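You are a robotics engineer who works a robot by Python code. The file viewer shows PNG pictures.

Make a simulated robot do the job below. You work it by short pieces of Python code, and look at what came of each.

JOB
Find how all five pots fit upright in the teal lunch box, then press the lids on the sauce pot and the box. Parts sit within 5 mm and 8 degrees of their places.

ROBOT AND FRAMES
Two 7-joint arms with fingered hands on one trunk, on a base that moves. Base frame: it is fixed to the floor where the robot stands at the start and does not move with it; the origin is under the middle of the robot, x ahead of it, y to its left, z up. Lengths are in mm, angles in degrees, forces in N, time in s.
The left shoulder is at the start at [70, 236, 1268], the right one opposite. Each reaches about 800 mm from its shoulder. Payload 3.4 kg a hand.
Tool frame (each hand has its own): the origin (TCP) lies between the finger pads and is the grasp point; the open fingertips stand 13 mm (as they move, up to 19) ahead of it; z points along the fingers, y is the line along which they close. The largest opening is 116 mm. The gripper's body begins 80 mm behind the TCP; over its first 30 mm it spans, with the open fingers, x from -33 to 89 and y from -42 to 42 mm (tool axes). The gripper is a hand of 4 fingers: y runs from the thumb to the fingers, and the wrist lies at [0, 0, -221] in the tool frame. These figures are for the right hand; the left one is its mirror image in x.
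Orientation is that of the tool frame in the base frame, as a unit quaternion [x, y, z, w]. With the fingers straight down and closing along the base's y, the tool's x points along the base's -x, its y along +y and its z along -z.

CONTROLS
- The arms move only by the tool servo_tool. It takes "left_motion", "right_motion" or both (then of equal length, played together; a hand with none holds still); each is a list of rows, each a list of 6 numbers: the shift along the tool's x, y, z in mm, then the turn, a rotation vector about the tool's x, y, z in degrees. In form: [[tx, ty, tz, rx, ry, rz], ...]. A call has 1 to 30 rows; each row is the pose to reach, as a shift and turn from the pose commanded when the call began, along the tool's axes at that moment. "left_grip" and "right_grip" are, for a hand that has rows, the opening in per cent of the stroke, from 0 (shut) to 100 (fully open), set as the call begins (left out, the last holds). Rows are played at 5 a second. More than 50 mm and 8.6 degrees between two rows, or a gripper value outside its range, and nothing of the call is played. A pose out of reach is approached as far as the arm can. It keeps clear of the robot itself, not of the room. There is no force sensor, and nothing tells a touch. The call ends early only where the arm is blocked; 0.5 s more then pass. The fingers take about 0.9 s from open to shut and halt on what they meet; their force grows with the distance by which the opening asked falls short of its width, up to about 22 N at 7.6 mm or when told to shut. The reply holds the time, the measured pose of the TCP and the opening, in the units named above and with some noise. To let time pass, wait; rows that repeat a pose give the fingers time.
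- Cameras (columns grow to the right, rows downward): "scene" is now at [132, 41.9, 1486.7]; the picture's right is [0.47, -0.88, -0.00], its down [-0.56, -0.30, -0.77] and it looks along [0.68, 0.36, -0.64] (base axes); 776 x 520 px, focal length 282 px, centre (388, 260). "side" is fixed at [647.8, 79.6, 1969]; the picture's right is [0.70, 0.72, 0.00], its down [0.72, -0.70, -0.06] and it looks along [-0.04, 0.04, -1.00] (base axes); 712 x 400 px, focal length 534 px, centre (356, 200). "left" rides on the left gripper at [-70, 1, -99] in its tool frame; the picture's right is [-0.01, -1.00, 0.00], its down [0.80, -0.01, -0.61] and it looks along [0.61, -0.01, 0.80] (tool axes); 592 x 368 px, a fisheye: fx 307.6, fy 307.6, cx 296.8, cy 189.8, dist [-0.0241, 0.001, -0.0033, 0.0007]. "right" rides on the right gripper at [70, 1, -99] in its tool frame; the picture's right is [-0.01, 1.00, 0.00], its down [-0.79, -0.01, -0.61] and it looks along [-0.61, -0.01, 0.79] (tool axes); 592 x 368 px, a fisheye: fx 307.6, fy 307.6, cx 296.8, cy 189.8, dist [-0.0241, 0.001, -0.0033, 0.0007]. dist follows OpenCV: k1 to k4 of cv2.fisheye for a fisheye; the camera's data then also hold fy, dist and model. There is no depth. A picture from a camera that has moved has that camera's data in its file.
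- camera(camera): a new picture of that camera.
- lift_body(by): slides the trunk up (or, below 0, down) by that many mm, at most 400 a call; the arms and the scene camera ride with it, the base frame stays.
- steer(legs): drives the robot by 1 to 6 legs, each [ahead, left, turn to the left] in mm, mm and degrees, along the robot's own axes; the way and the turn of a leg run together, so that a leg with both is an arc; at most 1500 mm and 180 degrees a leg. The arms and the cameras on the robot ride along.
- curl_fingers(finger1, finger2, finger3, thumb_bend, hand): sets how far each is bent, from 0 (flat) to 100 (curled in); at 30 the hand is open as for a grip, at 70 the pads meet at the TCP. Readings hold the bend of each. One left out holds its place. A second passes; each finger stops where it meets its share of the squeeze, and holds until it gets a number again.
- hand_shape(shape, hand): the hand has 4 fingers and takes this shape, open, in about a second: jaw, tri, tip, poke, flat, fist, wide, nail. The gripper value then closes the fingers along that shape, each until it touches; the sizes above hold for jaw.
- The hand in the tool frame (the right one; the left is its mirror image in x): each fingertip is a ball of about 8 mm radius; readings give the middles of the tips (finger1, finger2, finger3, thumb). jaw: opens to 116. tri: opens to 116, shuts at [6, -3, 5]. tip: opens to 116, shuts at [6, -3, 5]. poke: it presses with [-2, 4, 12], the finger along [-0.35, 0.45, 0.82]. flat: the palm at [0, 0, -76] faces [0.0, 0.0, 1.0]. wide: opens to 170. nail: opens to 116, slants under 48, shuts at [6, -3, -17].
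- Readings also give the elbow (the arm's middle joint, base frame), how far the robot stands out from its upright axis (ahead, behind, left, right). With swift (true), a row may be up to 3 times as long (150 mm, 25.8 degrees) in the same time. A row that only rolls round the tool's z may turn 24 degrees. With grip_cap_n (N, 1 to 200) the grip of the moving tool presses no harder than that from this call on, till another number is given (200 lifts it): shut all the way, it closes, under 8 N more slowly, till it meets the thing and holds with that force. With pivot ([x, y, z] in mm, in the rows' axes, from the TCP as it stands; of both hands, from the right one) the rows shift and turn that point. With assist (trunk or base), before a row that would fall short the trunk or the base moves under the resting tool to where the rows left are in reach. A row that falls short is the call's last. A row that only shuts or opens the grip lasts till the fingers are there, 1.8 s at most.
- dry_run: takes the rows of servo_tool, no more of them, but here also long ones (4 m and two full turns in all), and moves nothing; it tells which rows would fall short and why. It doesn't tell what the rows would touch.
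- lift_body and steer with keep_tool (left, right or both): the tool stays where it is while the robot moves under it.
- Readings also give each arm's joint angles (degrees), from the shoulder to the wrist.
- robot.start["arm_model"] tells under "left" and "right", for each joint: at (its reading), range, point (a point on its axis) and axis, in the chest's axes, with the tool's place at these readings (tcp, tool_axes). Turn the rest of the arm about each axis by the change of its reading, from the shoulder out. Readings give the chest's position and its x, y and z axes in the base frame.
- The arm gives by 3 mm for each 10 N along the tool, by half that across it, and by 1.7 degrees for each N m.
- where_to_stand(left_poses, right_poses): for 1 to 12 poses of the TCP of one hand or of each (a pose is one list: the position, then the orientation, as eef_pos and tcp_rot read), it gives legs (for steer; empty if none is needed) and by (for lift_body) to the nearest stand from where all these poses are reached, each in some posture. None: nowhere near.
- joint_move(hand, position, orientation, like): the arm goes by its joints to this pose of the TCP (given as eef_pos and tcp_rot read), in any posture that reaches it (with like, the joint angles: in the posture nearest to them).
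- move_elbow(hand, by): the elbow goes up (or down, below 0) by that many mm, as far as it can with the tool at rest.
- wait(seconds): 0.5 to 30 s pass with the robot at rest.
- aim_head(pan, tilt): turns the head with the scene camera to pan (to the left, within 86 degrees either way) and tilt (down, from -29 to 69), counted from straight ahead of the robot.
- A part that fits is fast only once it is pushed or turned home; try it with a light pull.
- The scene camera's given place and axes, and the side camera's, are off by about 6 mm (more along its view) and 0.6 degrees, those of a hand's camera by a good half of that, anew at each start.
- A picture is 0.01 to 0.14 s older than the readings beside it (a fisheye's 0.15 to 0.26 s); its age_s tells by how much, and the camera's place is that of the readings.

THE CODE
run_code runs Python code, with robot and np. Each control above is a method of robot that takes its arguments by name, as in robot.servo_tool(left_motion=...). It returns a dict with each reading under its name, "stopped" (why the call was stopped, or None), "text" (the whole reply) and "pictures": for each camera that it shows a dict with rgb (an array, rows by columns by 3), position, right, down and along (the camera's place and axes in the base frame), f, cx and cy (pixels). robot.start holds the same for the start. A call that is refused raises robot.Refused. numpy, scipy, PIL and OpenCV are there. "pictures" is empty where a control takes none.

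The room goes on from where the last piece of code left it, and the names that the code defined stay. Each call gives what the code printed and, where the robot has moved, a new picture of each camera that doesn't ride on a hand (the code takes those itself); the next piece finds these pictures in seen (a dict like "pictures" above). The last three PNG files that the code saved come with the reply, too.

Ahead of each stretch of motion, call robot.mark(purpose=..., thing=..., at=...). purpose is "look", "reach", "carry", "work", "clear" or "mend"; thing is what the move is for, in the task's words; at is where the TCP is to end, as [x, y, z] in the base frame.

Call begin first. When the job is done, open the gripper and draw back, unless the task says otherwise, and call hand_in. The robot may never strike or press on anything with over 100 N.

Request:
begin()

```text
The code runs in /workdir/runs/start0.
t: 0.0
left_eef_pos: [377.6, 285.9, 1139.2]
left_tcp_rot: [0.0, 1.0, 0.0, -0.001]
left_finger_gap: 115.9
left_shape: jaw
left_bend: [30.0, 30.0, 30.0, 30.0]
left_fingertips: [[-19.7, 66.2, 5.6], [19.2, 65.6, 5.2], [18.6, -65.6, 4.9], [-19.0, -66.4, 4.7]]
left_joint angles: [65.3, 70.2, -44.4, 123.8, -84.4, 112.9, -38.5]
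left_elbow: [180.1, 489.4, 1240.1]
right_eef_pos: [391.1, -390.4, 1107.1]
right_tcp_rot: [-0.001, 1.0, 0.0, 0.0]
right_finger_gap: 115.9
right_shape: jaw
right_bend: [30.0, 30.0, 30.0, 30.0]
right_fingertips: [[19.4, 66.0, 5.4], [-18.3, 65.5, 5.1], [-18.6, -66.1, 5.4], [19.3, -65.8, 5.5]]
right_joint angles: [-8.2, 101.0, 13.8, 114.9, 102.1, -90.3, -62.9]
right_elbow: [105.8, -502.5, 1323.0]
trunk travel left (down, up): [-775.0, 165.0]
robot x, y, heading: [1.5, -1.0, -0.1]
stands out: [473.0, 263.0, 560.0, 572.0]
chest position: [2.6, 0.2, 1268.7]
chest axes: [[1.0, 0.0, -0.0019], [0.0, 1.0, 0.0003], [0.0019, -0.0003, 1.0]]
head pan, tilt: [28.1, 39.7]
at 0 s; pictures: scene, side
```

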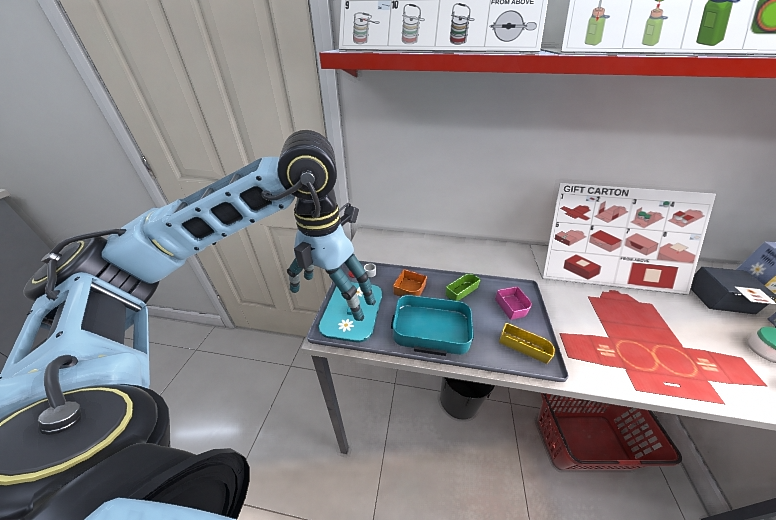

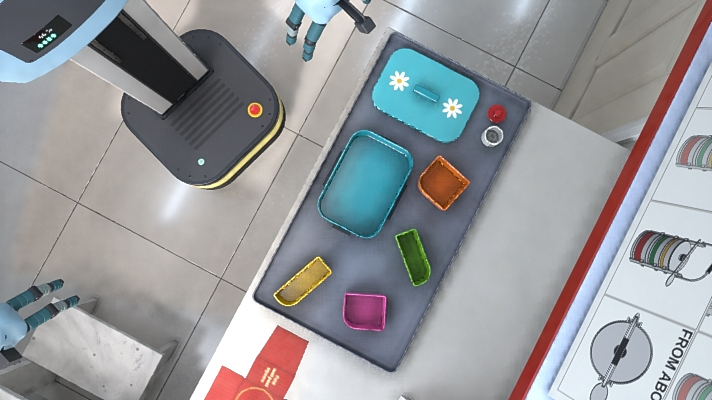

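```python
import numpy as np, cv2
from PIL import Image
print(robot.start.keys())
for k,v in robot.start.items():
    if k not in('pictures','text'): print(k,v)
P=robot.start['pictures']
for n,p in P.items():
    print(n,{k:v for k,v in p.items() if k!='rgb'})
def crop(p,x0,y0,x1,y1,s,name):
    im=p['rgb'][y0:y1,x0:x1]
    im=cv2.resize(im,None,fx=s,fy=s,interpolation=cv2.INTER_CUBIC)
    Image.fromarray(im).save(name)
crop(P['side'],240,20,550,380,4,'a.png')
crop(P['scene'],290,240,590,400,5,'b.png')
```

```text
dict_keys(['stopped', 'text', 't', 'left_eef_pos', 'left_tcp_rot', 'left_finger_gap', 'left_shape', 'left_bend', 'left_fingertips', 'left_joint angles', 'left_elbow', 'right_eef_pos', 'right_tcp_rot', 'right_finger_gap', 'right_shape', 'right_bend', 'right_fingertips', 'right_joint angles', 'right_elbow', 'trunk travel left (down, up)', 'robot x, y, heading', 'stands out', 'chest position', 'chest axes', 'head pan, tilt', 'pictures', 'arm_model'])
stopped None
t 0.0
left_eef_pos [377.6, 285.9, 1139.2]
left_tcp_rot [0.0, 1.0, 0.0, -0.001]
left_finger_gap 115.9
left_shape jaw
left_bend [30.0, 30.0, 30.0, 30.0]
left_fingertips [[-19.7, 66.2, 5.6], [19.2, 65.6, 5.2], [18.6, -65.6, 4.9], [-19.0, -66.4, 4.7]]
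left_joint angles [65.3, 70.2, -44.4, 123.8, -84.4, 112.9, -38.5]
left_elbow [180.1, 489.4, 1240.1]
right_eef_pos [391.1, -390.4, 1107.1]
right_tcp_rot [-0.001, 1.0, 0.0, 0.0]
right_finger_gap 115.9
right_shape jaw
right_bend [30.0, 30.0, 30.0, 30.0]
right_fingertips [[19.4, 66.0, 5.4], [-18.3, 65.5, 5.1], [-18.6, -66.1, 5.4], [19.3, -65.8, 5.5]]
right_joint angles [-8.2, 101.0, 13.8, 114.9, 102.1, -90.3, -62.9]
right_elbow [105.8, -502.5, 1323.0]
trunk travel left (down, up) [-775.0, 165.0]
robot x, y, heading [1.5, -1.0, -0.1]
stands out [473.0, 263.0, 560.0, 572.0]
chest position [2.6, 0.2, 1268.7]
chest axes [[1.0, 0.0, -0.0019], [0.0, 1.0, 0.0003], [0.0019, -0.0003, 1.0]]
head pan, tilt [28.1, 39.7]
arm_model {'left': {'at': [65.33, 70.23, -44.41, 123.83, -84.35, 112.87, -38.51], 'range': [[-66.0, 170.0], [-23.0, 147.0], [-147.0, 147.0], [2.0, 144.0], [-164.0, 164.0], [-115.0, 115.0], [-172.0, 172.0]], 'point': [[67.6, 169.5, 0.2], [67.6, 236.4, 0.2], [92.8, 313.6, -11.4], [177.4, 487.0, -27.6], [254.7, 435.7, 13.0], [372.9, 287.0, 93.7], [373.1, 286.9, 38.7]], 'axis': [[0.0, -1.0, 0.0003], [0.4157, 0.0002, 0.9095], [-0.3076, -0.941, 0.1408], [0.3206, -0.2419, -0.9158], [-0.573, 0.7204, -0.3908], [0.7822, 0.6231, 0.0018], [-0.0029, 0.0008, 1.0]], 'slides': [False, False, False, False, False, False, False], 'tcp': [373.6, 286.8, -127.7], 'tool_axes': [[-1.0, -0.0005, -0.0029], [-0.0005, 1.0, -0.0008], [0.0029, -0.0008, -1.0]]}, 'right': {'at': [-8.21, 100.95, 13.8, 114.93, 102.08, -90.26, -62.93], 'range': [[-66.0, 170.0], [-23.0, 147.0], [-147.0, 147.0], [2.0, 144.0], [-164.0, 164.0], [-115.0, 115.0], [-172.0, 172.0]], 'point': [[67.6, -168.9, 0.3], [67.6, -235.8, 0.3], [69.8, -316.3, 15.7], [103.4, -503.0, 54.5], [202.6, -483.8, 61.2], [386.4, -389.9, 62.6], [386.5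, -389.9, 7.6]], 'axis': [[0.0, -1.0, 0.0003], [-0.99, 0.0, 0.1409], [0.0268, -0.9817, 0.1883], [-0.1018, 0.1848, 0.9775], [0.8905, 0.455, 0.0068], [0.455, -0.8905, 0.0016], [0.0028, -0.0003, -1.0]], 'slides': [False, False, False, False, False, False, False], 'tcp': [387.0, -389.9, -158.8], 'tool_axes': [[-1.0, 0.0001, -0.0028], [0.0001, 1.0, -0.0003], [0.0028, -0.0003, -1.0]]}}
scene {'position': array([ 132. ,   41.9, 1486.7]), 'right': array([ 0.4709, -0.8822, -0.0011]), 'down': array([-0.5644, -0.3003, -0.7689]), 'along': array([ 0.678 ,  0.3628, -0.6393]), 'f': 282.1, 'cx': 388.0, 'cy': 260.0, 'age_s': 0.047}
right {'position': array([ 322.2, -388.9, 1206.9]), 'right': array([ 8.7e-03,  1.0e+00, -2.0e-04]), 'down': array([ 0.7946, -0.0069,  0.6071]), 'along': array([ 0.6071, -0.0054, -0.7946]), 'f': 307.6, 'cx': 296.8, 'cy': 189.8, 'fy': 307.6, 'dist': array([-0.0241,  0.001 , -0.0033,  0.0007]), 'model': 'fisheye', 'age_s': 0.202}
left {'position': array([ 448.1,  286.8, 1238. ]), 'right': array([ 9.5e-03, -1.0e+00, -5.0e-04]), 'down': array([-0.7949, -0.0078,  0.6067]), 'along': array([-0.6067, -0.0053, -0.7949]), 'f': 307.6, 'cx': 296.8, 'cy': 189.8, 'fy': 307.6, 'dist': array([-0.0241,  0.001 , -0.0033,  0.0007]), 'model': 'fisheye', 'age_s': 0.255}
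side {'position': array([ 647.8,   79.6, 1969. ]), 'right': array([0.697 , 0.7171, 0.    ]), 'down': array([ 0.7159, -0.6959, -0.0567]), 'along': array([-0.0407,  0.0395, -0.9984]), 'f': 533.8, 'cx': 356.0, 'cy': 200.0, 'age_s': 0.08}
at 0 s; pictures: a.png, b.png
```

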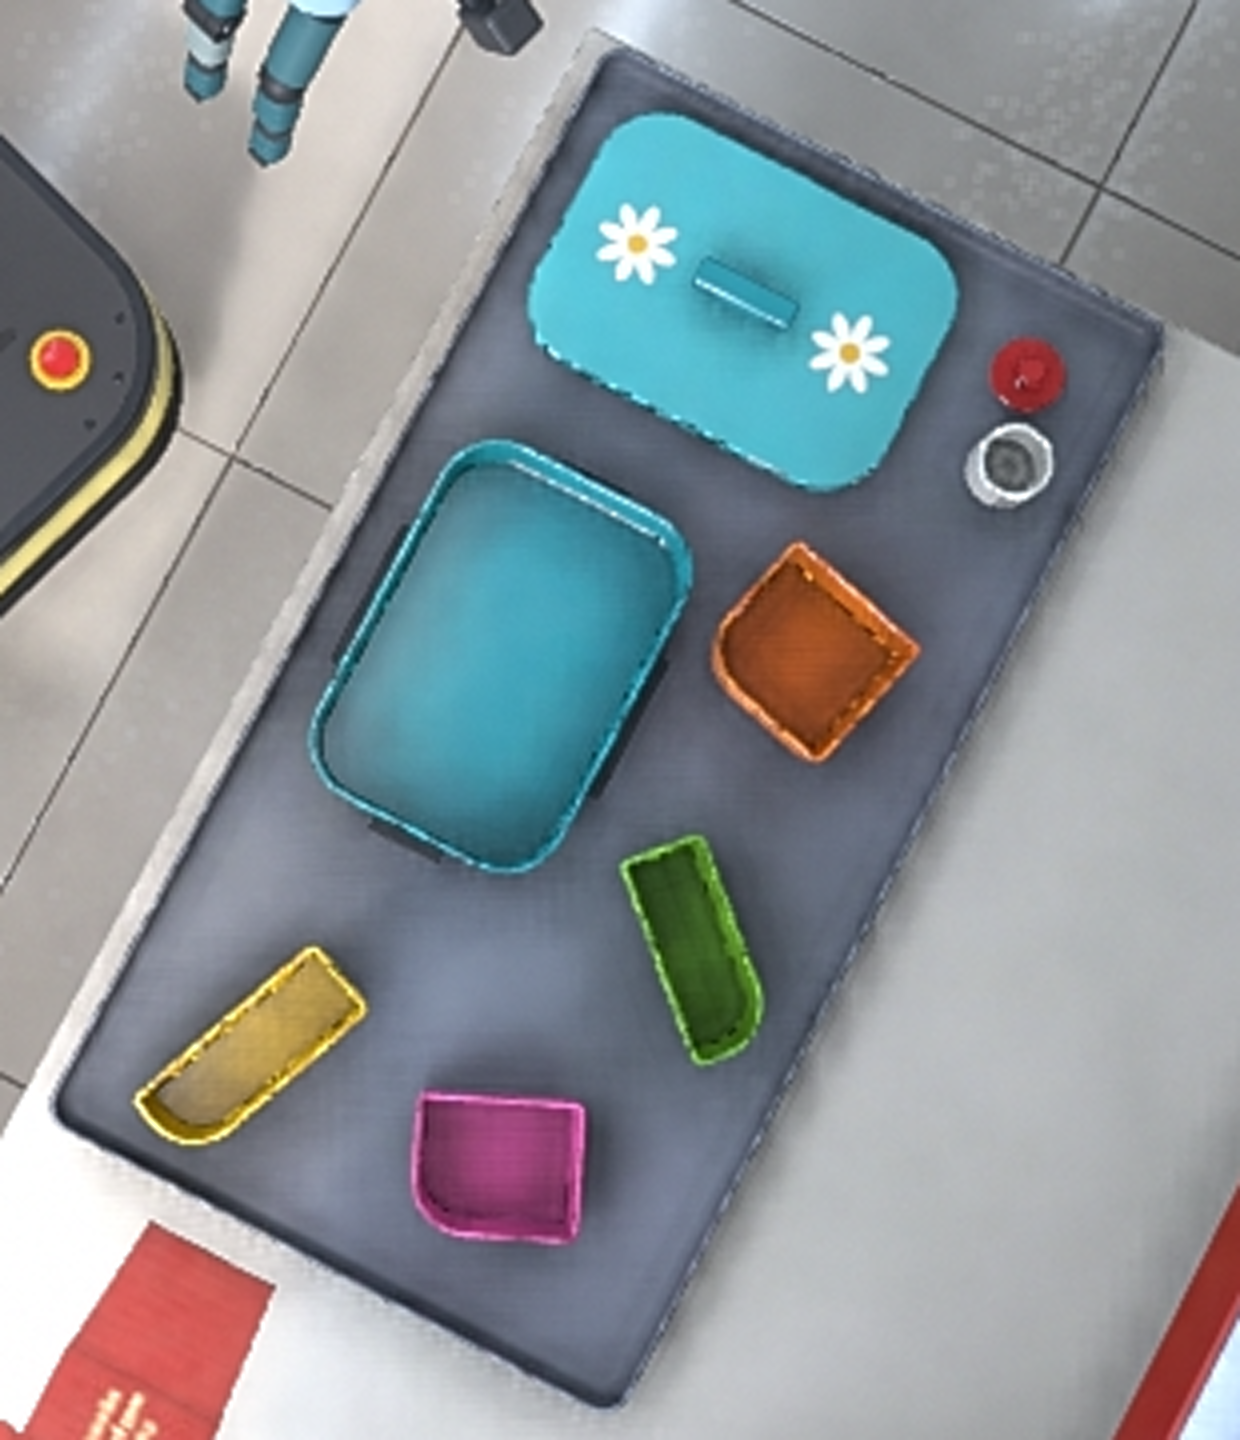

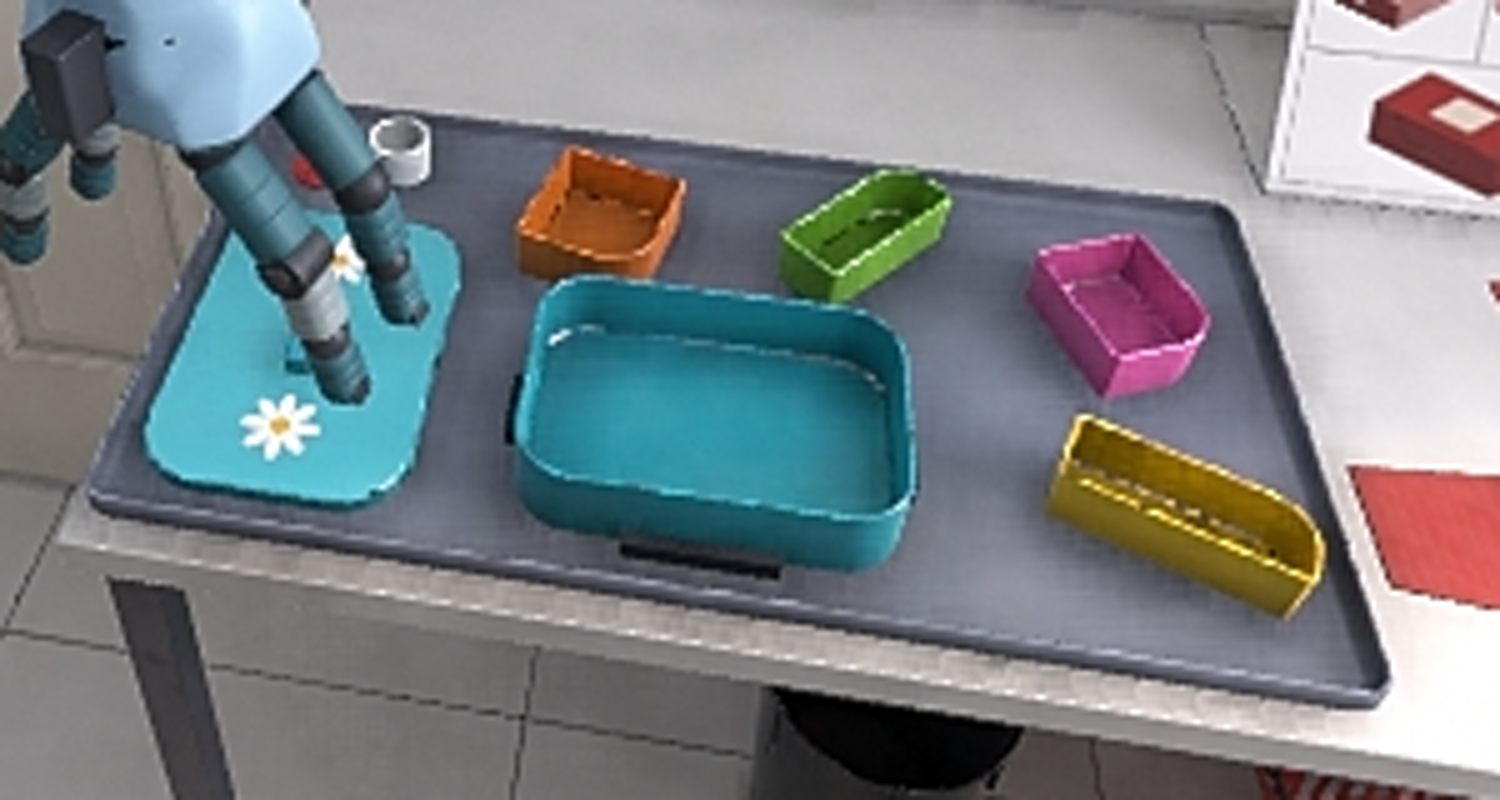

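```python
def ray(p,u,v):
    x=(u-p['cx'])/p['f']; y=(v-p['cy'])/p.get('fy',p['f'])
    if p.get('model')=='fisheye':
        td=np.hypot(x,y); th=td
        k=p['dist']
        for i in range(20):
            th=td/(1+k[0]*th**2+k[1]*th**4+k[2]*th**6+k[3]*th**8)
        s=np.sin(th)/max(td,1e-9)
        d=np.array(p['right'])*x*s+np.array(p['down'])*y*s+np.array(p['along'])*np.cos(th)
    else:
        d=np.array(p['right'])*x+np.array(p['down'])*y+np.array(p['along'])
    return np.array(p['position'],float), d/np.linalg.norm(d)
def proj(p,X):
    X=np.asarray(X,float)-np.array(p['position'])
    x=X@np.array(p['right']); y=X@np.array(p['down']); z=X@np.array(p['along'])
    if p.get('model')=='fisheye':
        r=np.hypot(x,y); th=np.arctan2(r,z); k=p['dist']
        td=th*(1+k[0]*th**2+k[1]*th**4+k[2]*th**6+k[3]*th**8)
        s=td/np.maximum(r,1e-9)
        return np.stack([p['cx']+p['f']*x*s,p['cy']+p['fy']*y*s],-1)
    return np.stack([p['cx']+p['f']*x/z,p['cy']+p['f']*y/z],-1)
def onz(p,u,v,z):
    o,d=ray(p,u,v); return o+d*(z-o[2])/d[2]
def tri(obs):
    A=np.zeros((3,3));b=np.zeros(3);R=[]
    for p,u,v in obs:
        o,d=ray(p,u,v); M=np.eye(3)-np.outer(d,d);A+=M;b+=M@o;R.append((o,M))
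    X=np.linalg.solve(A,b)
    return X,[round(float(np.linalg.norm(M@(X-o))),1) for o,M in R]
np.set_printoptions(precision=1,suppress=True)
S=lambda u,v:(P['side'],240+(u+.5)/4-.5,20+(v+.5)/4-.5)
C=lambda u,v:(P['scene'],290+(u+.5)/5-.5,240+(v+.5)/5-.5)
for n,a,b in [('flower1',(637,243),(281,427)),('flower2',(850,353),(343,262)),('or back',(918,651),(683,183)),('or bl',(798,545),(572,150)),
 ('or fl?',(815,760),(683,183)),('or2',(918,651),(572,150)),('or3',(798,545),(519,232)),
 ('gr',(623,865),(836,274)),('gr2',(701,838),(782,235)),('pk',(424,1094),(1120,360)),('pk2',(584,1104),(1034,253)),('pk3',(575,1240),(1138,237)),
 ('ye',(314,949),(1065,460)),('ye2',(366,1007),(1083,417)),('ye3',(138,1103),(1313,580)),('sauce',(1015,463),(401,133)),('tray',(57,1112),(1385,697)),('tray2',(612,1405),(1225,205))]:
    print(n,*tri([S(*a),C(*b)]))
```

```text
flower1 [487.4 359.1 879. ] [0.3, 0.3]
flower2 [605.4 397.3 877.1] [1.2, 1.2]
or back [740.6 272.3 903.3] [36.1, 36.1]
or bl [658.  281.3 975.8] [6.9, 6.9]
or fl? [739.9 234.7 901. ] [0.9, 0.9]
or2 [737.4 309.5 898.9] [0.4, 0.4]
or3 [657.  304.6 899.5] [0.4, 0.4]
gr [710.4 129.4 901. ] [1.2, 1.2]
gr2 [728.  167.  898.7] [1.3, 1.3]
pk [722.8 -22.1 898.9] [0.0, 0.0]
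pk2 [781.6  33.3 899.5] [1.8, 1.8]
pk3 [826.7 -17.3 896.5] [1.3, 1.3]
ye [633.2  -9.1 910.5] [1.4, 1.4]
ye2 [671.7 -12.  902.2] [0.6, 0.6]
ye3 [ 627.2 -124.6  900.8] [2.1, 2.1]
sauce [704.  413.6 895.9] [0.3, 0.3]
tray [ 601.1 -163.8  873.8] [0.8, 0.8]
tray2 [901.  -62.4 879.6] [1.7, 1.7]
at 0 s; pictures: none, as the robot has not moved
```

```python
def avg(cam,n=6):
    ps=[robot.camera(camera=cam)['pictures'][cam] for i in range(n)]
    p=dict(ps[-1]); p['rgb']=np.mean([q['rgb'].astype(np.float32) for q in ps],0).round().astype(np.uint8)
    for k in('position','right','down','along'): p[k]=np.mean([q[k] for q in ps],0)
    return p
side0=avg('side'); scene0=avg('scene')
print({k:v for k,v in side0.items() if k!='rgb'})
def rect(p,z,c,ang,w,h,s,name=None,grid=0):
    # picture: up = table 'ahead' (ang from base x), right = -left
    a=np.radians(ang); ex=np.array([np.cos(a),np.sin(a),0]); ey=np.array([-np.sin(a),np.cos(a),0])
    W,H=int(w*s),int(h*s)
    uu,vv=np.meshgrid((np.arange(W)-W/2)/s,(np.arange(H)-H/2)/s)
    X=np.array([c[0],c[1],z])-vv[...,None]*ex-uu[...,None]*ey
    q=proj(p,X).astype(np.float32)
    im=cv2.remap(p['rgb'],q[...,0],q[...,1],cv2.INTER_CUBIC)
    back=lambda u,v: np.array([c[0],c[1],z])-(v-H/2)/s*ex-(u-W/2)/s*ey
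    fw=lambda X: np.stack([W/2-s*((np.asarray(X)[...,:2]-np.array(c[:2]))@ey[:2]),H/2-s*((np.asarray(X)[...,:2]-np.array(c[:2]))@ex[:2])],-1)
    if name: Image.fromarray(im).save(name)
    return im,back,fw
im,bk,fw=rect(side0,900,(650,170),18.6,680,360,2.4,'a.png')
im2,_,_=rect(scene0,900,(650,170),18.6,680,360,2.4,'b.png')
```

```text
{'position': array([ 647.8,   79.6, 1969. ]), 'right': array([0.7, 0.7, 0. ]), 'down': array([ 0.7, -0.7, -0.1]), 'along': array([-0.,  0., -1.]), 'f': 533.8, 'cx': 356.0, 'cy': 200.0, 'age_s': 0.08}
at 0 s; pictures: a.png, b.png
```

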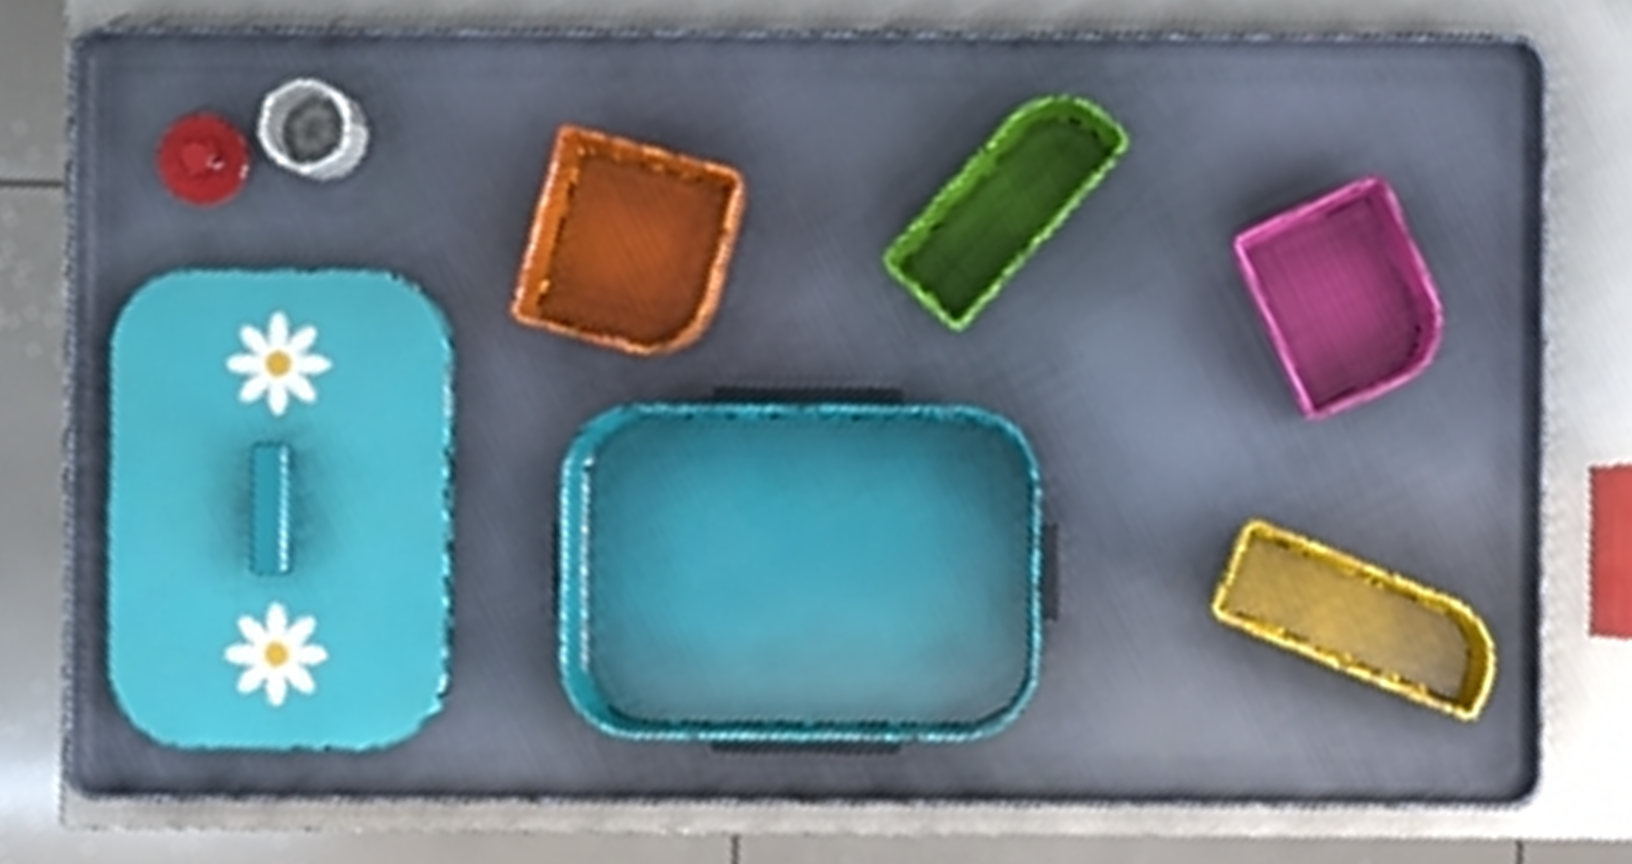

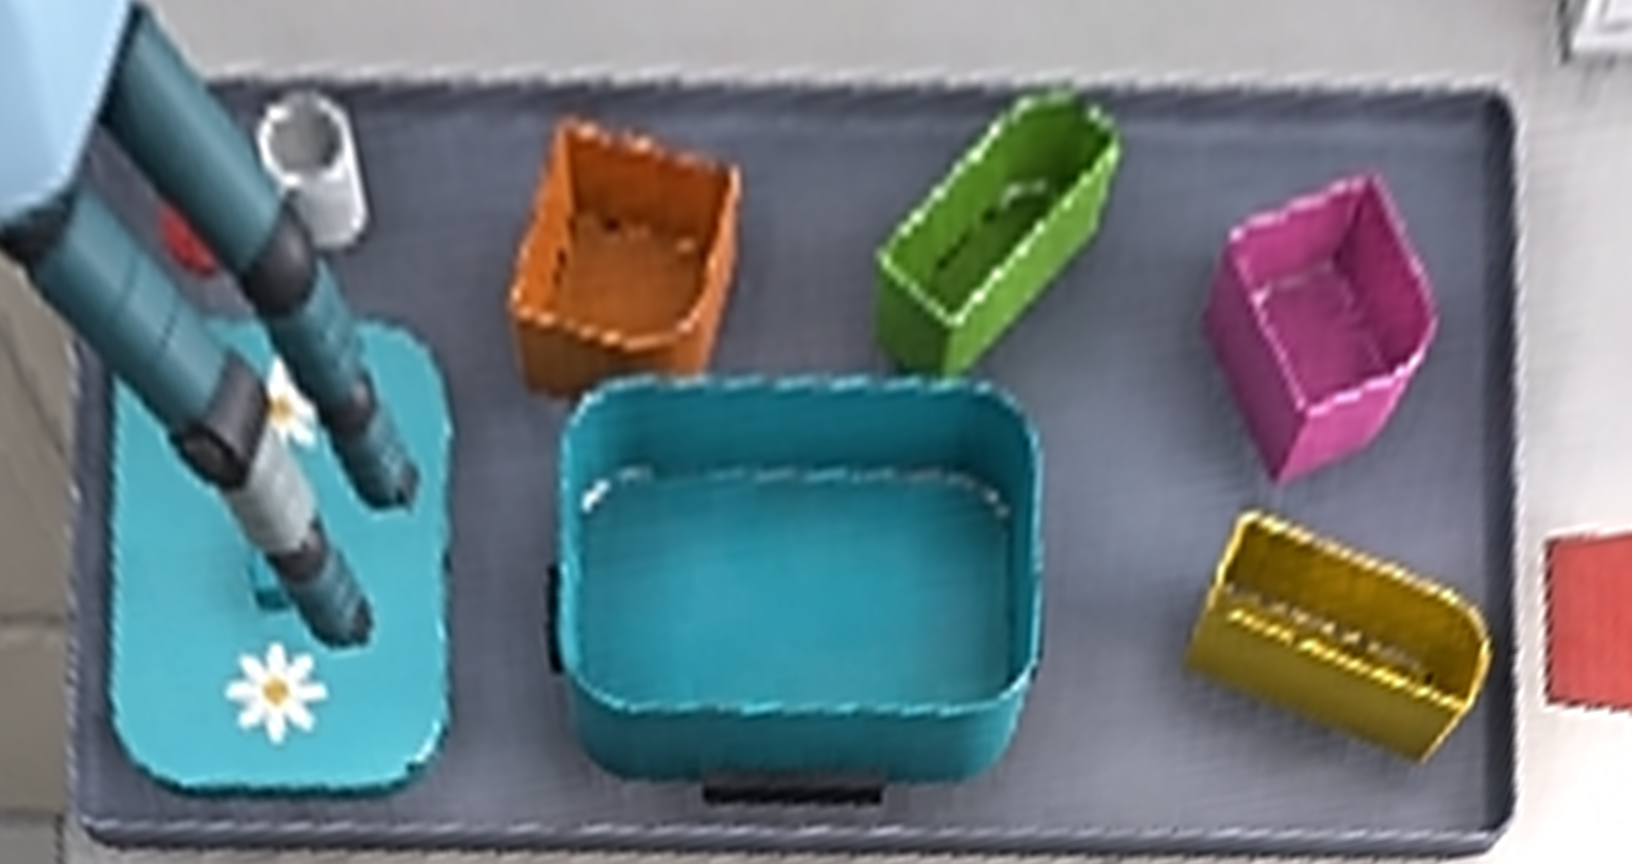

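```python
l0=robot.camera(camera='left')['pictures']['left']; r0=robot.camera(camera='right')['pictures']['right']
Image.fromarray(cv2.resize(np.vstack([l0['rgb'],r0['rgb']]),None,fx=2,fy=2,interpolation=cv2.INTER_CUBIC)).save('a.png')
crop(scene0,270,180,400,340,7,'b.png')
crop(side0,0,260,120,380,8,'c.png')
a0=np.radians(18.6); EX=np.array([np.cos(a0),np.sin(a0),0]); EY=np.array([-np.sin(a0),np.cos(a0),0]); EZ=np.array([0,0,1.])
T=lambda X: np.array([np.dot(X,EX),np.dot(X,EY),X[2]])
B=lambda a,l,z: a*EX+l*EY+z*EZ
for n,u,v in[('bin',462,419),('basket',555,470),('basket2',680,462),('leg',346,453)]: print(n,T(onz(scene0,u,v,0)))
print('edge',T(onz(scene0,304,347,860)),T(onz(scene0,770,418,860)))
print('base',onz(side0,283,120,250),onz(side0,215,187,250))
print('shelf',tri([(scene0,321,56),(side0,712,10)]))
```

```text
bin [ 756.6 -265.8    0. ]
basket [ 612.4 -657.4    0. ]
basket2 [  734.4 -1211.     -0. ]
leg [524.1 256.5   0. ]
edge [506.6 275.9 860. ] [ 506.  -743.2  860. ]
base [225.3 159.  250. ] [ 230.1 -149.7  250. ]
shelf (array([ 735.1,  515.6, 1429.8]), [13.2, 13.2])
at 0 s; pictures: a.png, b.png, c.png
```

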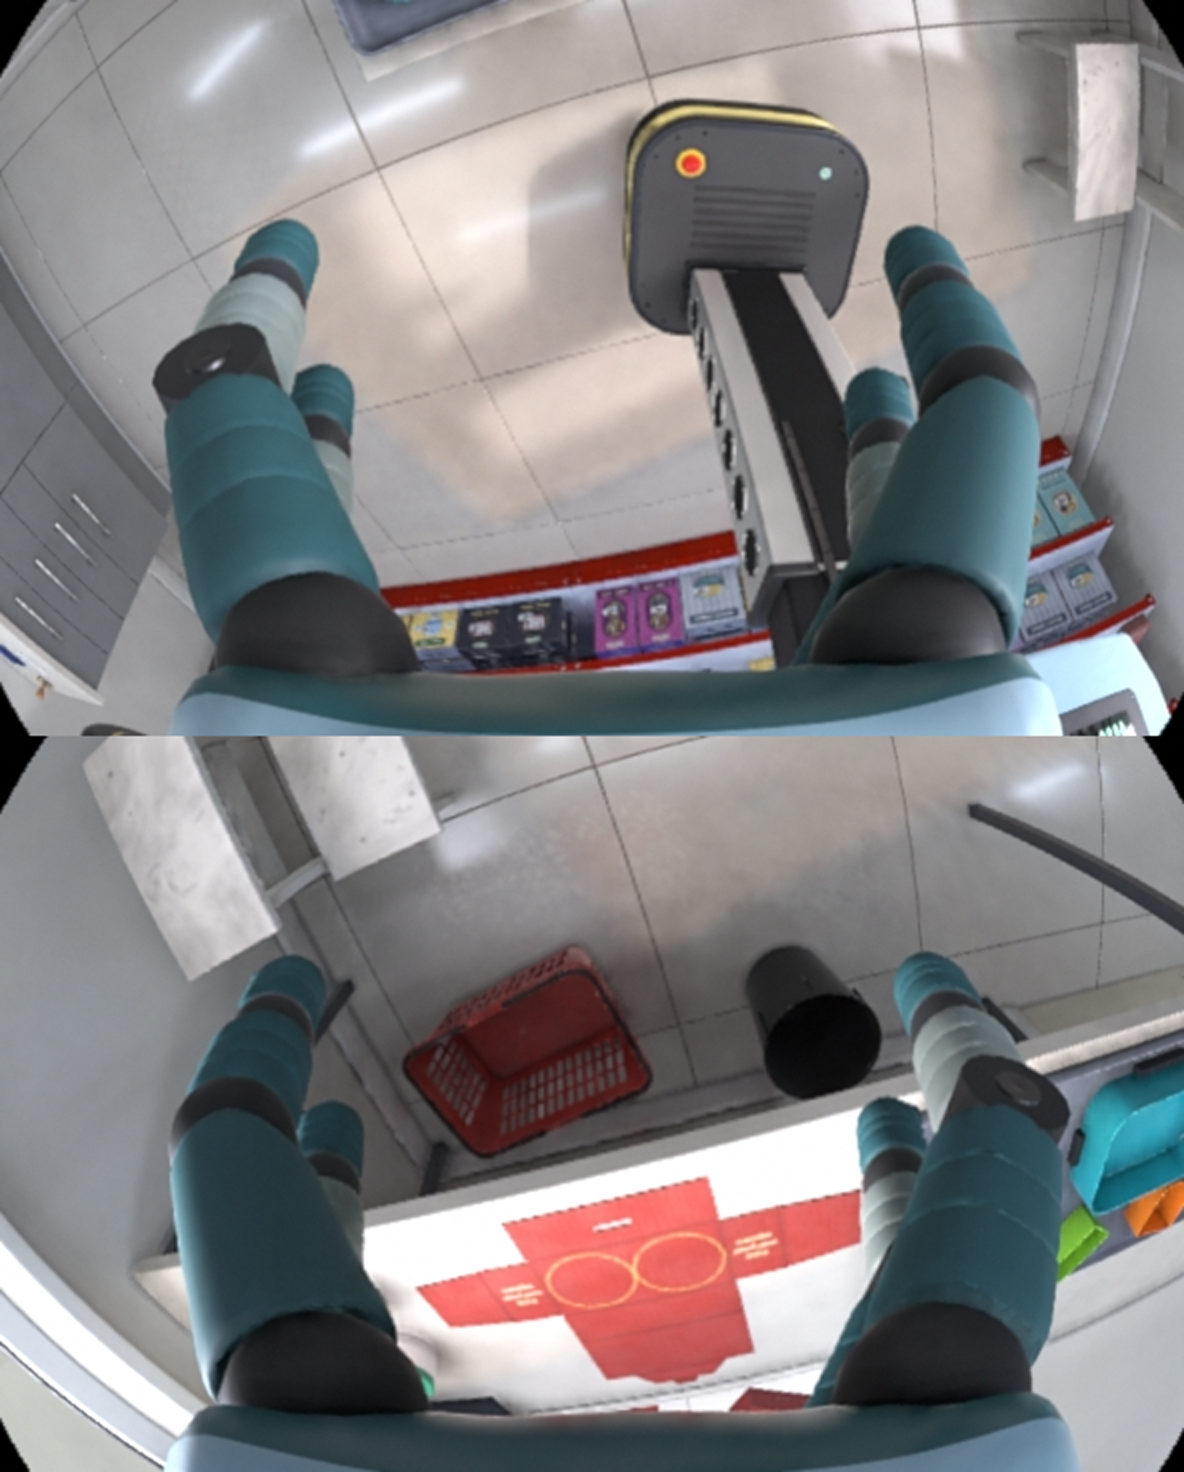

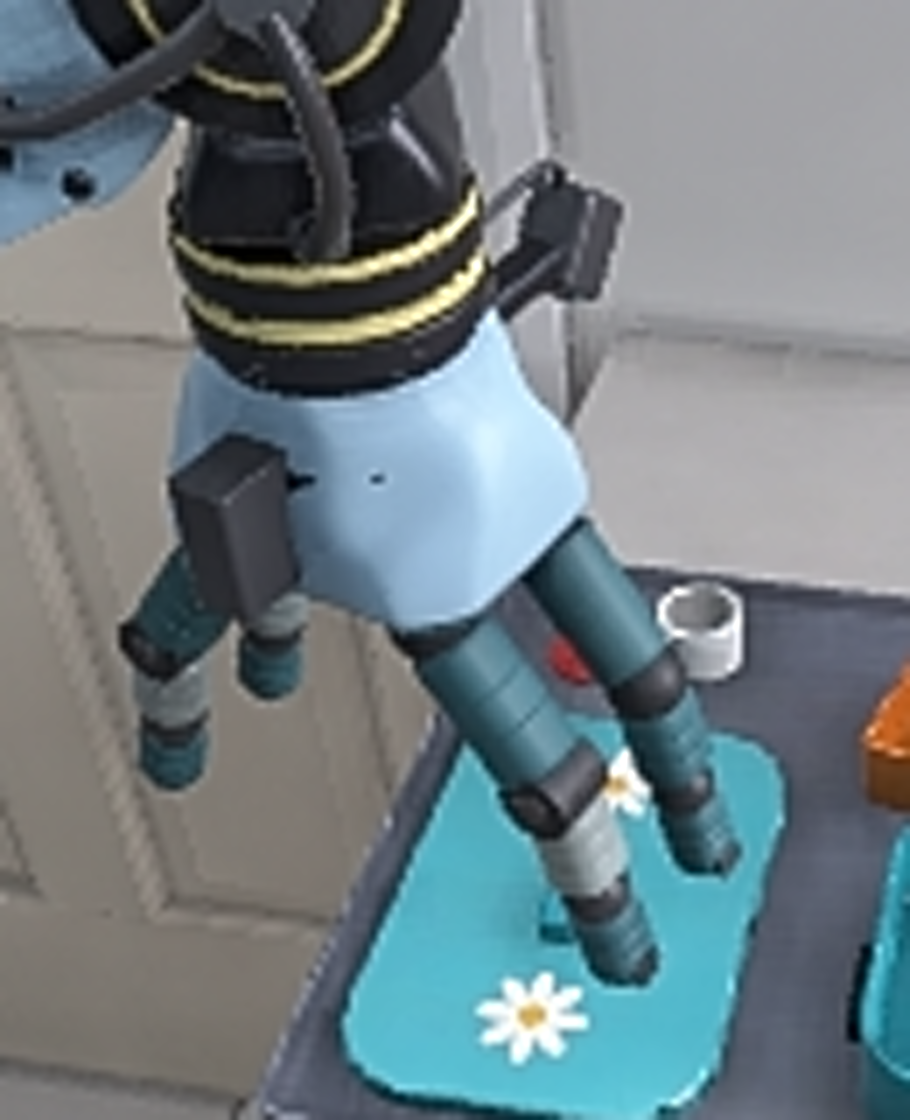

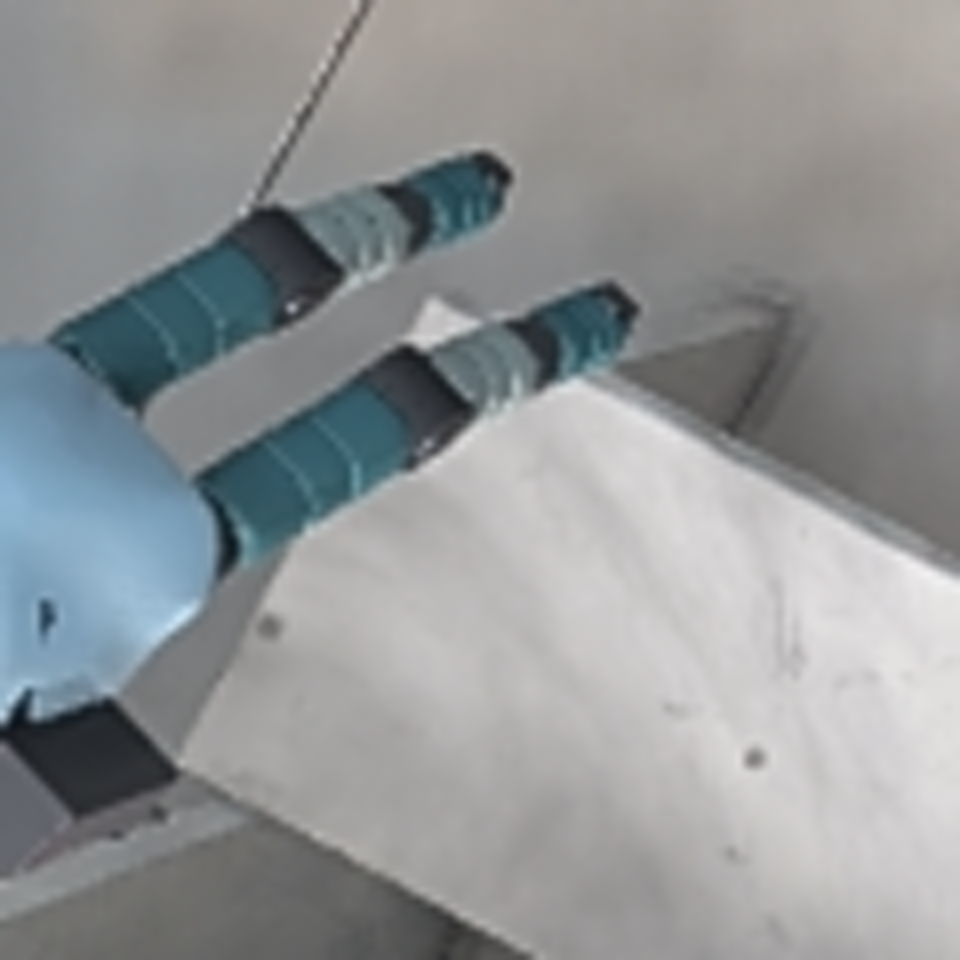

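```python
from scipy.spatial.transform import Rotation as Rot
from scipy.optimize import least_squares
from scipy.ndimage import map_coordinates, gaussian_filter
st=robot.start
def toolcam(p,pos,q):
    R=Rot.from_quat(q).as_matrix(); d=dict(p)
    d['position']=R.T@(np.array(p['position'])-np.array(pos))
    for k in('right','down','along'): d[k]=R.T@np.array(p[k])
    return d
def planeview(p,o,e1,e2,w,h,s,grid=10):
    W,H=int(w*s),int(h*s)
    uu,vv=np.meshgrid((np.arange(W)-W/2)/s,(np.arange(H)-H/2)/s)
    X=np.array(o,float)+uu[...,None]*np.array(e1,float)+vv[...,None]*np.array(e2,float)
    q=proj(p,X).astype(np.float32)
    im=cv2.remap(p['rgb'],q[...,0],q[...,1],cv2.INTER_CUBIC)
    if grid:
        ov=im.copy()
        for g in np.arange(-(w//2//grid)*grid,w/2,grid): cv2.line(ov,(int(W/2+g*s),0),(int(W/2+g*s),H),(255,0,0) if g==0 else (255,255,0),1)
        for g in np.arange(-(h//2//grid)*grid,h/2,grid): cv2.line(ov,(0,int(H/2+g*s)),(W,int(H/2+g*s)),(255,0,0) if g==0 else (255,255,0),1)
        im=cv2.addWeighted(im,.6,ov,.4,0)
    return im
tc=toolcam(r0,st['right_eef_pos'],st['right_tcp_rot'])
print({k:np.round(tc[k],3).tolist() for k in('position','right','down','along')})
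Image.fromarray(np.vstack([planeview(tc,(19,0,-30),(0,1,0),(0,0,1),200,120,5),planeview(tc,(-19,0,-30),(0,1,0),(0,0,1),200,120,5)])).save('a.png')
# outlines: rounded rectangle, radii for corners (+a+l, -a+l, -a-l, +a-l)
def outline(L,W,rs,step=2.0):
    pts=[];ns=[]
    cs=[(1,1),(-1,1),(-1,-1),(1,-1)]
    for i,(sx,sy) in enumerate(cs):
        r=rs[i]; c=np.array([sx*(L/2-r),sy*(W/2-r)])
        if r>4:
            for t in np.linspace(0,90,13):
                n=np.array([np.cos(np.radians(90*i+t)),np.sin(np.radians(90*i+t))]); pts.append(c+r*n); ns.append(n)
        n=np.array([np.cos(np.radians(90*i+90)),np.sin(np.radians(90*i+90))])
        j=(i+1)%4; c2=np.array([cs[j][0]*(L/2-rs[j]),cs[j][1]*(W/2-rs[j])])
        for t in np.linspace(0.02,.98,30):
            pts.append(c+r*n+t*((c2+rs[j]*n)-(c+r*n))); ns.append(n)
    return np.array(pts),np.array(ns)
def place(pts,a,l,ang,z):
    c,s=np.cos(np.radians(ang)),np.sin(np.radians(ang))
    return (a+c*pts[:,0]-s*pts[:,1])[:,None]*EX+(l+s*pts[:,0]+c*pts[:,1])[:,None]*EY+np.reshape(z,(-1,1))*EZ
for n,cs in dict(orange=[(562,125),(746,172),(512,318)],green=[(884,262),(960,330),(1131,142)],pink=[(1233,242),(1382,175),(1311,418)],yellow=[(1252,518),(1212,608),(1474,720)],sauce=[(306,127)],red=[(204,160)],box=[(800,572)]).items():
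    print(n,[T(bk(*c)) for c in cs])
ims=[]
for n,c in dict(orange=(748,39),green=(762,-125),pink=(728,-262),yellow=(592,-270),sauce=(790,185),lid=(637,180)).items():
    ims.append(planeview(side0,B(c[0],c[1],900),-EY,-EX,140,140,4,0))
Image.fromarray(np.vstack([np.hstack(ims[:3]),np.hstack(ims[3:])])).save('b.png')
```

```text
{'position': [68.897, 1.638, -99.8], 'right': [-0.011, 1.0, 0.0], 'down': [-0.795, -0.008, -0.607], 'along': [-0.607, -0.007, 0.795]}
orange [array([798.2,  59.6, 900. ]), array([778.6, -17. , 900. ]), array([717.8,  80.5, 900. ])]
green [array([741.1, -74.5, 900. ]), array([ 712.8, -106.2,  900. ]), array([ 791.1, -177.5,  900. ])]
pink [array([ 749.4, -220. ,  900. ]), array([ 777.4, -282. ,  900. ]), array([ 676.1, -252.5,  900. ])]
yellow [array([ 634.4, -227.9,  900. ]), array([ 596.9, -211.2,  900. ]), array([ 550.3, -320.4,  900. ])]
sauce [array([797.4, 166.3, 900. ])]
red [array([783.6, 208.8, 900. ])]
box [array([611.9, -39.5, 900. ])]
at 0 s; pictures: a.png, b.png
```

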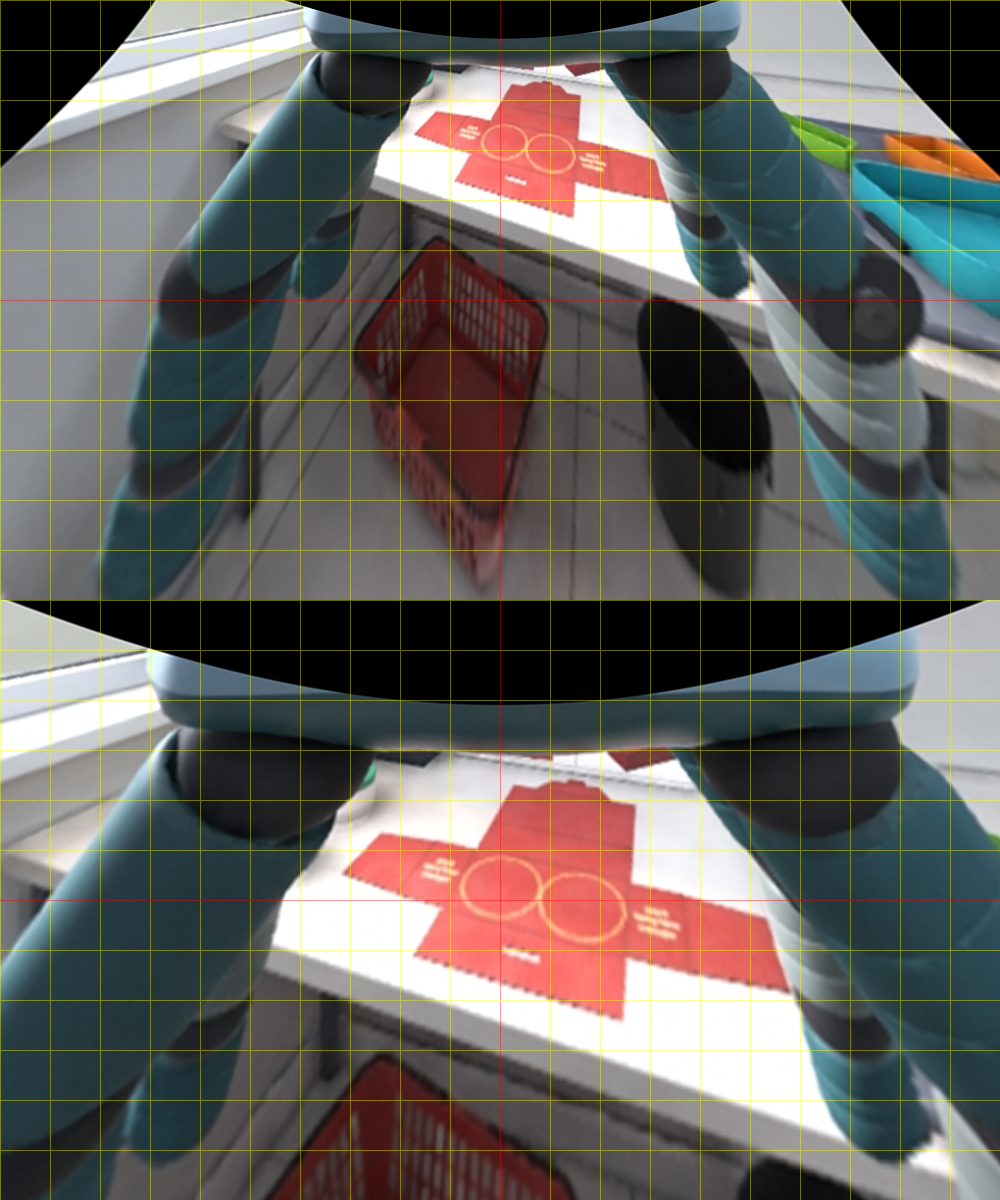

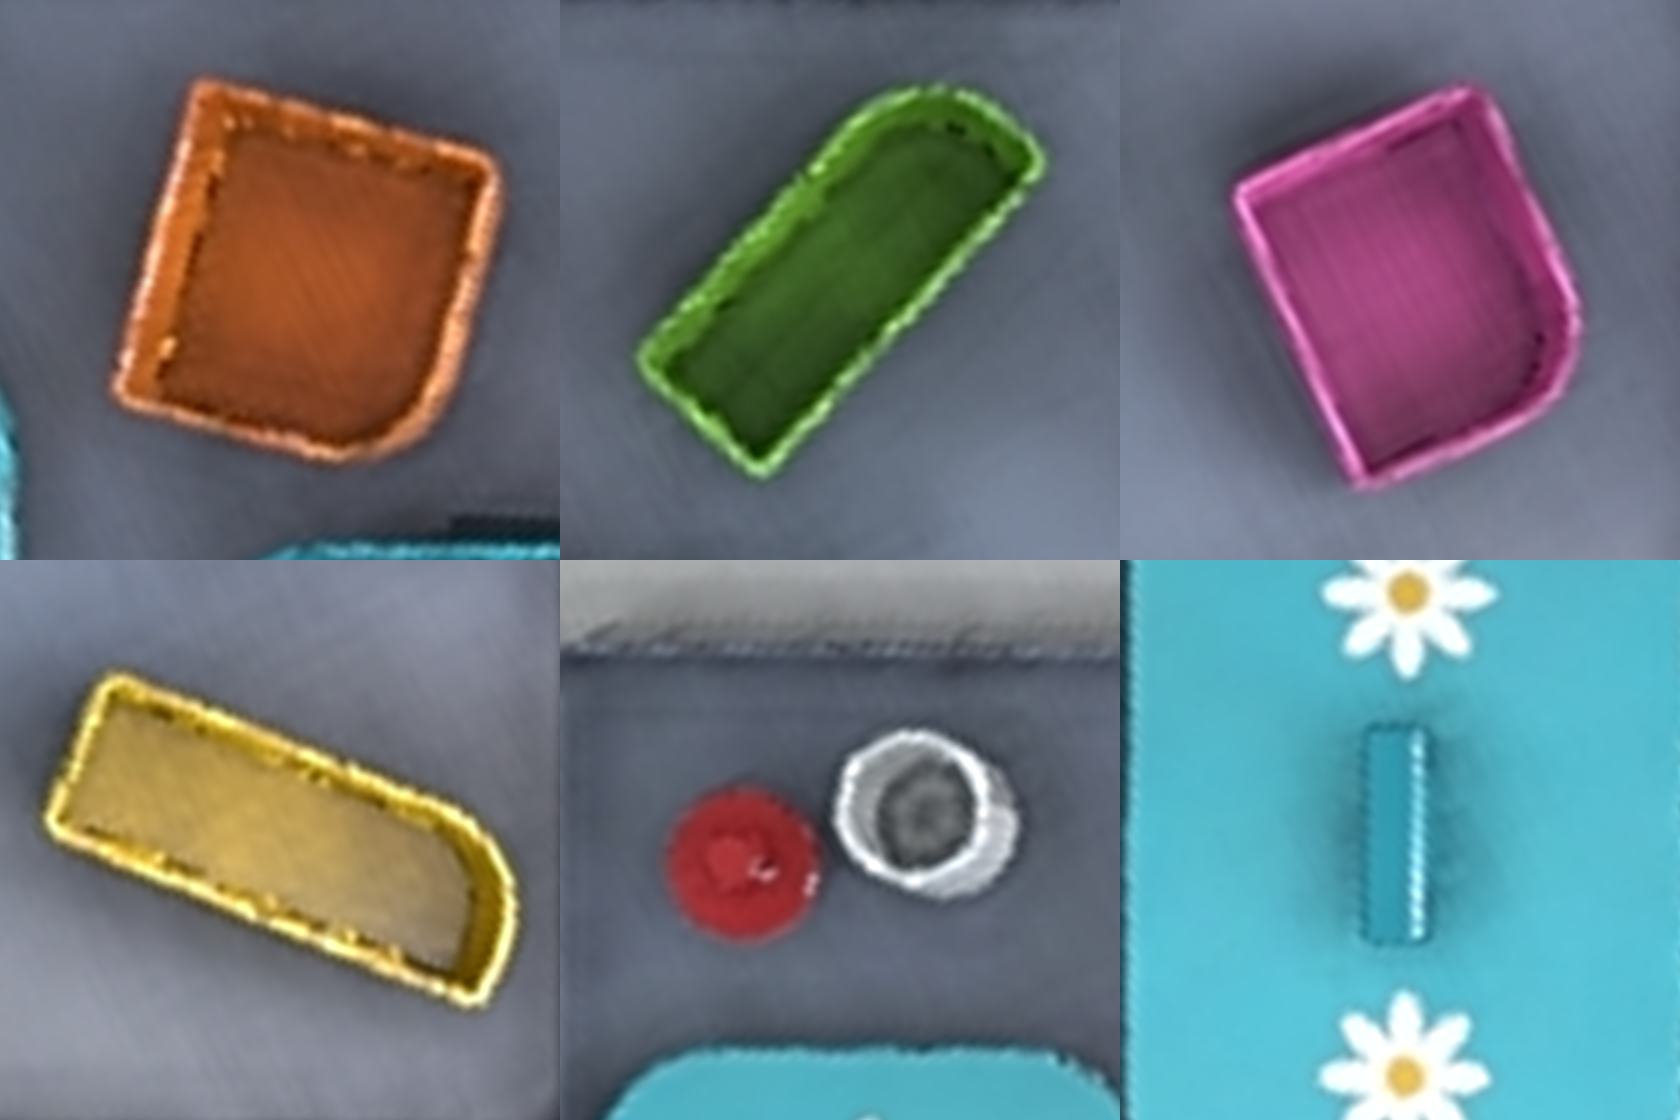

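```python
robot.mark(purpose='reach',thing='pots on the tray',at=[720,-200,1107])
st=robot.steer(legs=[[230,20,18.7]])
print(st['text'])
st=robot.aim_head(pan=0,tilt=56)
print(T(np.array(st['robot x, y, heading'])),T(st['left_eef_pos']),T(st['right_eef_pos']))
scene1=avg('scene'); side1=avg('side')
l1=avg('left',3); r1=avg('right',3)
Image.fromarray(cv2.resize(np.vstack([l1['rgb'],r1['rgb']]),None,fx=2,fy=2,interpolation=cv2.INTER_CUBIC)).save('a.png')
crop(scene1,220,130,560,330,5,'b.png')
```

```text
t: 2.4
left_eef_pos: [489.6, 450.3, 1138.0]
left_tcp_rot: [-0.163, 0.987, 0.0, -0.001]
left_finger_gap: 115.9
left_shape: jaw
left_bend: [30.0, 30.0, 30.0, 30.0]
left_fingertips: [[-19.7, 66.2, 5.6], [19.2, 65.6, 5.2], [18.6, -65.6, 4.9], [-19.0, -66.4, 4.7]]
left_joint angles: [65.3, 70.2, -44.5, 123.8, -84.4, 112.9, -38.5]
left_elbow: [239.1, 576.8, 1239.5]
right_eef_pos: [720.5, -187.0, 1107.3]
right_tcp_rot: [-0.164, 0.986, 0.0, -0.002]
right_finger_gap: 115.9
right_shape: jaw
right_bend: [30.0, 30.0, 30.0, 30.0]
right_fingertips: [[19.4, 66.0, 5.4], [-18.3, 65.5, 5.1], [-18.6, -66.1, 5.4], [19.3, -65.8, 5.5]]
right_joint angles: [-8.3, 101.0, 13.8, 114.9, 102.2, -90.3, -63.0]
right_elbow: [485.8, -385.6, 1323.2]
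trunk travel left (down, up): [-775.0, 165.0]
robot x, y, heading: [228.5, 57.2, 18.6]
stands out: [475.0, 263.0, 560.0, 572.0]
chest position: [227.7, 57.5, 1268.3]
chest axes: [[0.9469, 0.3215, -0.0033], [-0.3215, 0.9469, 0.0], [0.0031, 0.0011, 1.0]]
head pan, tilt: [28.1, 39.7]
[234.8 -18.7  18.5] [ 606.2  270.4 1139. ] [ 622.1 -407.  1108.4]
at 4 s; pictures: scene, side, a.png, b.png
```

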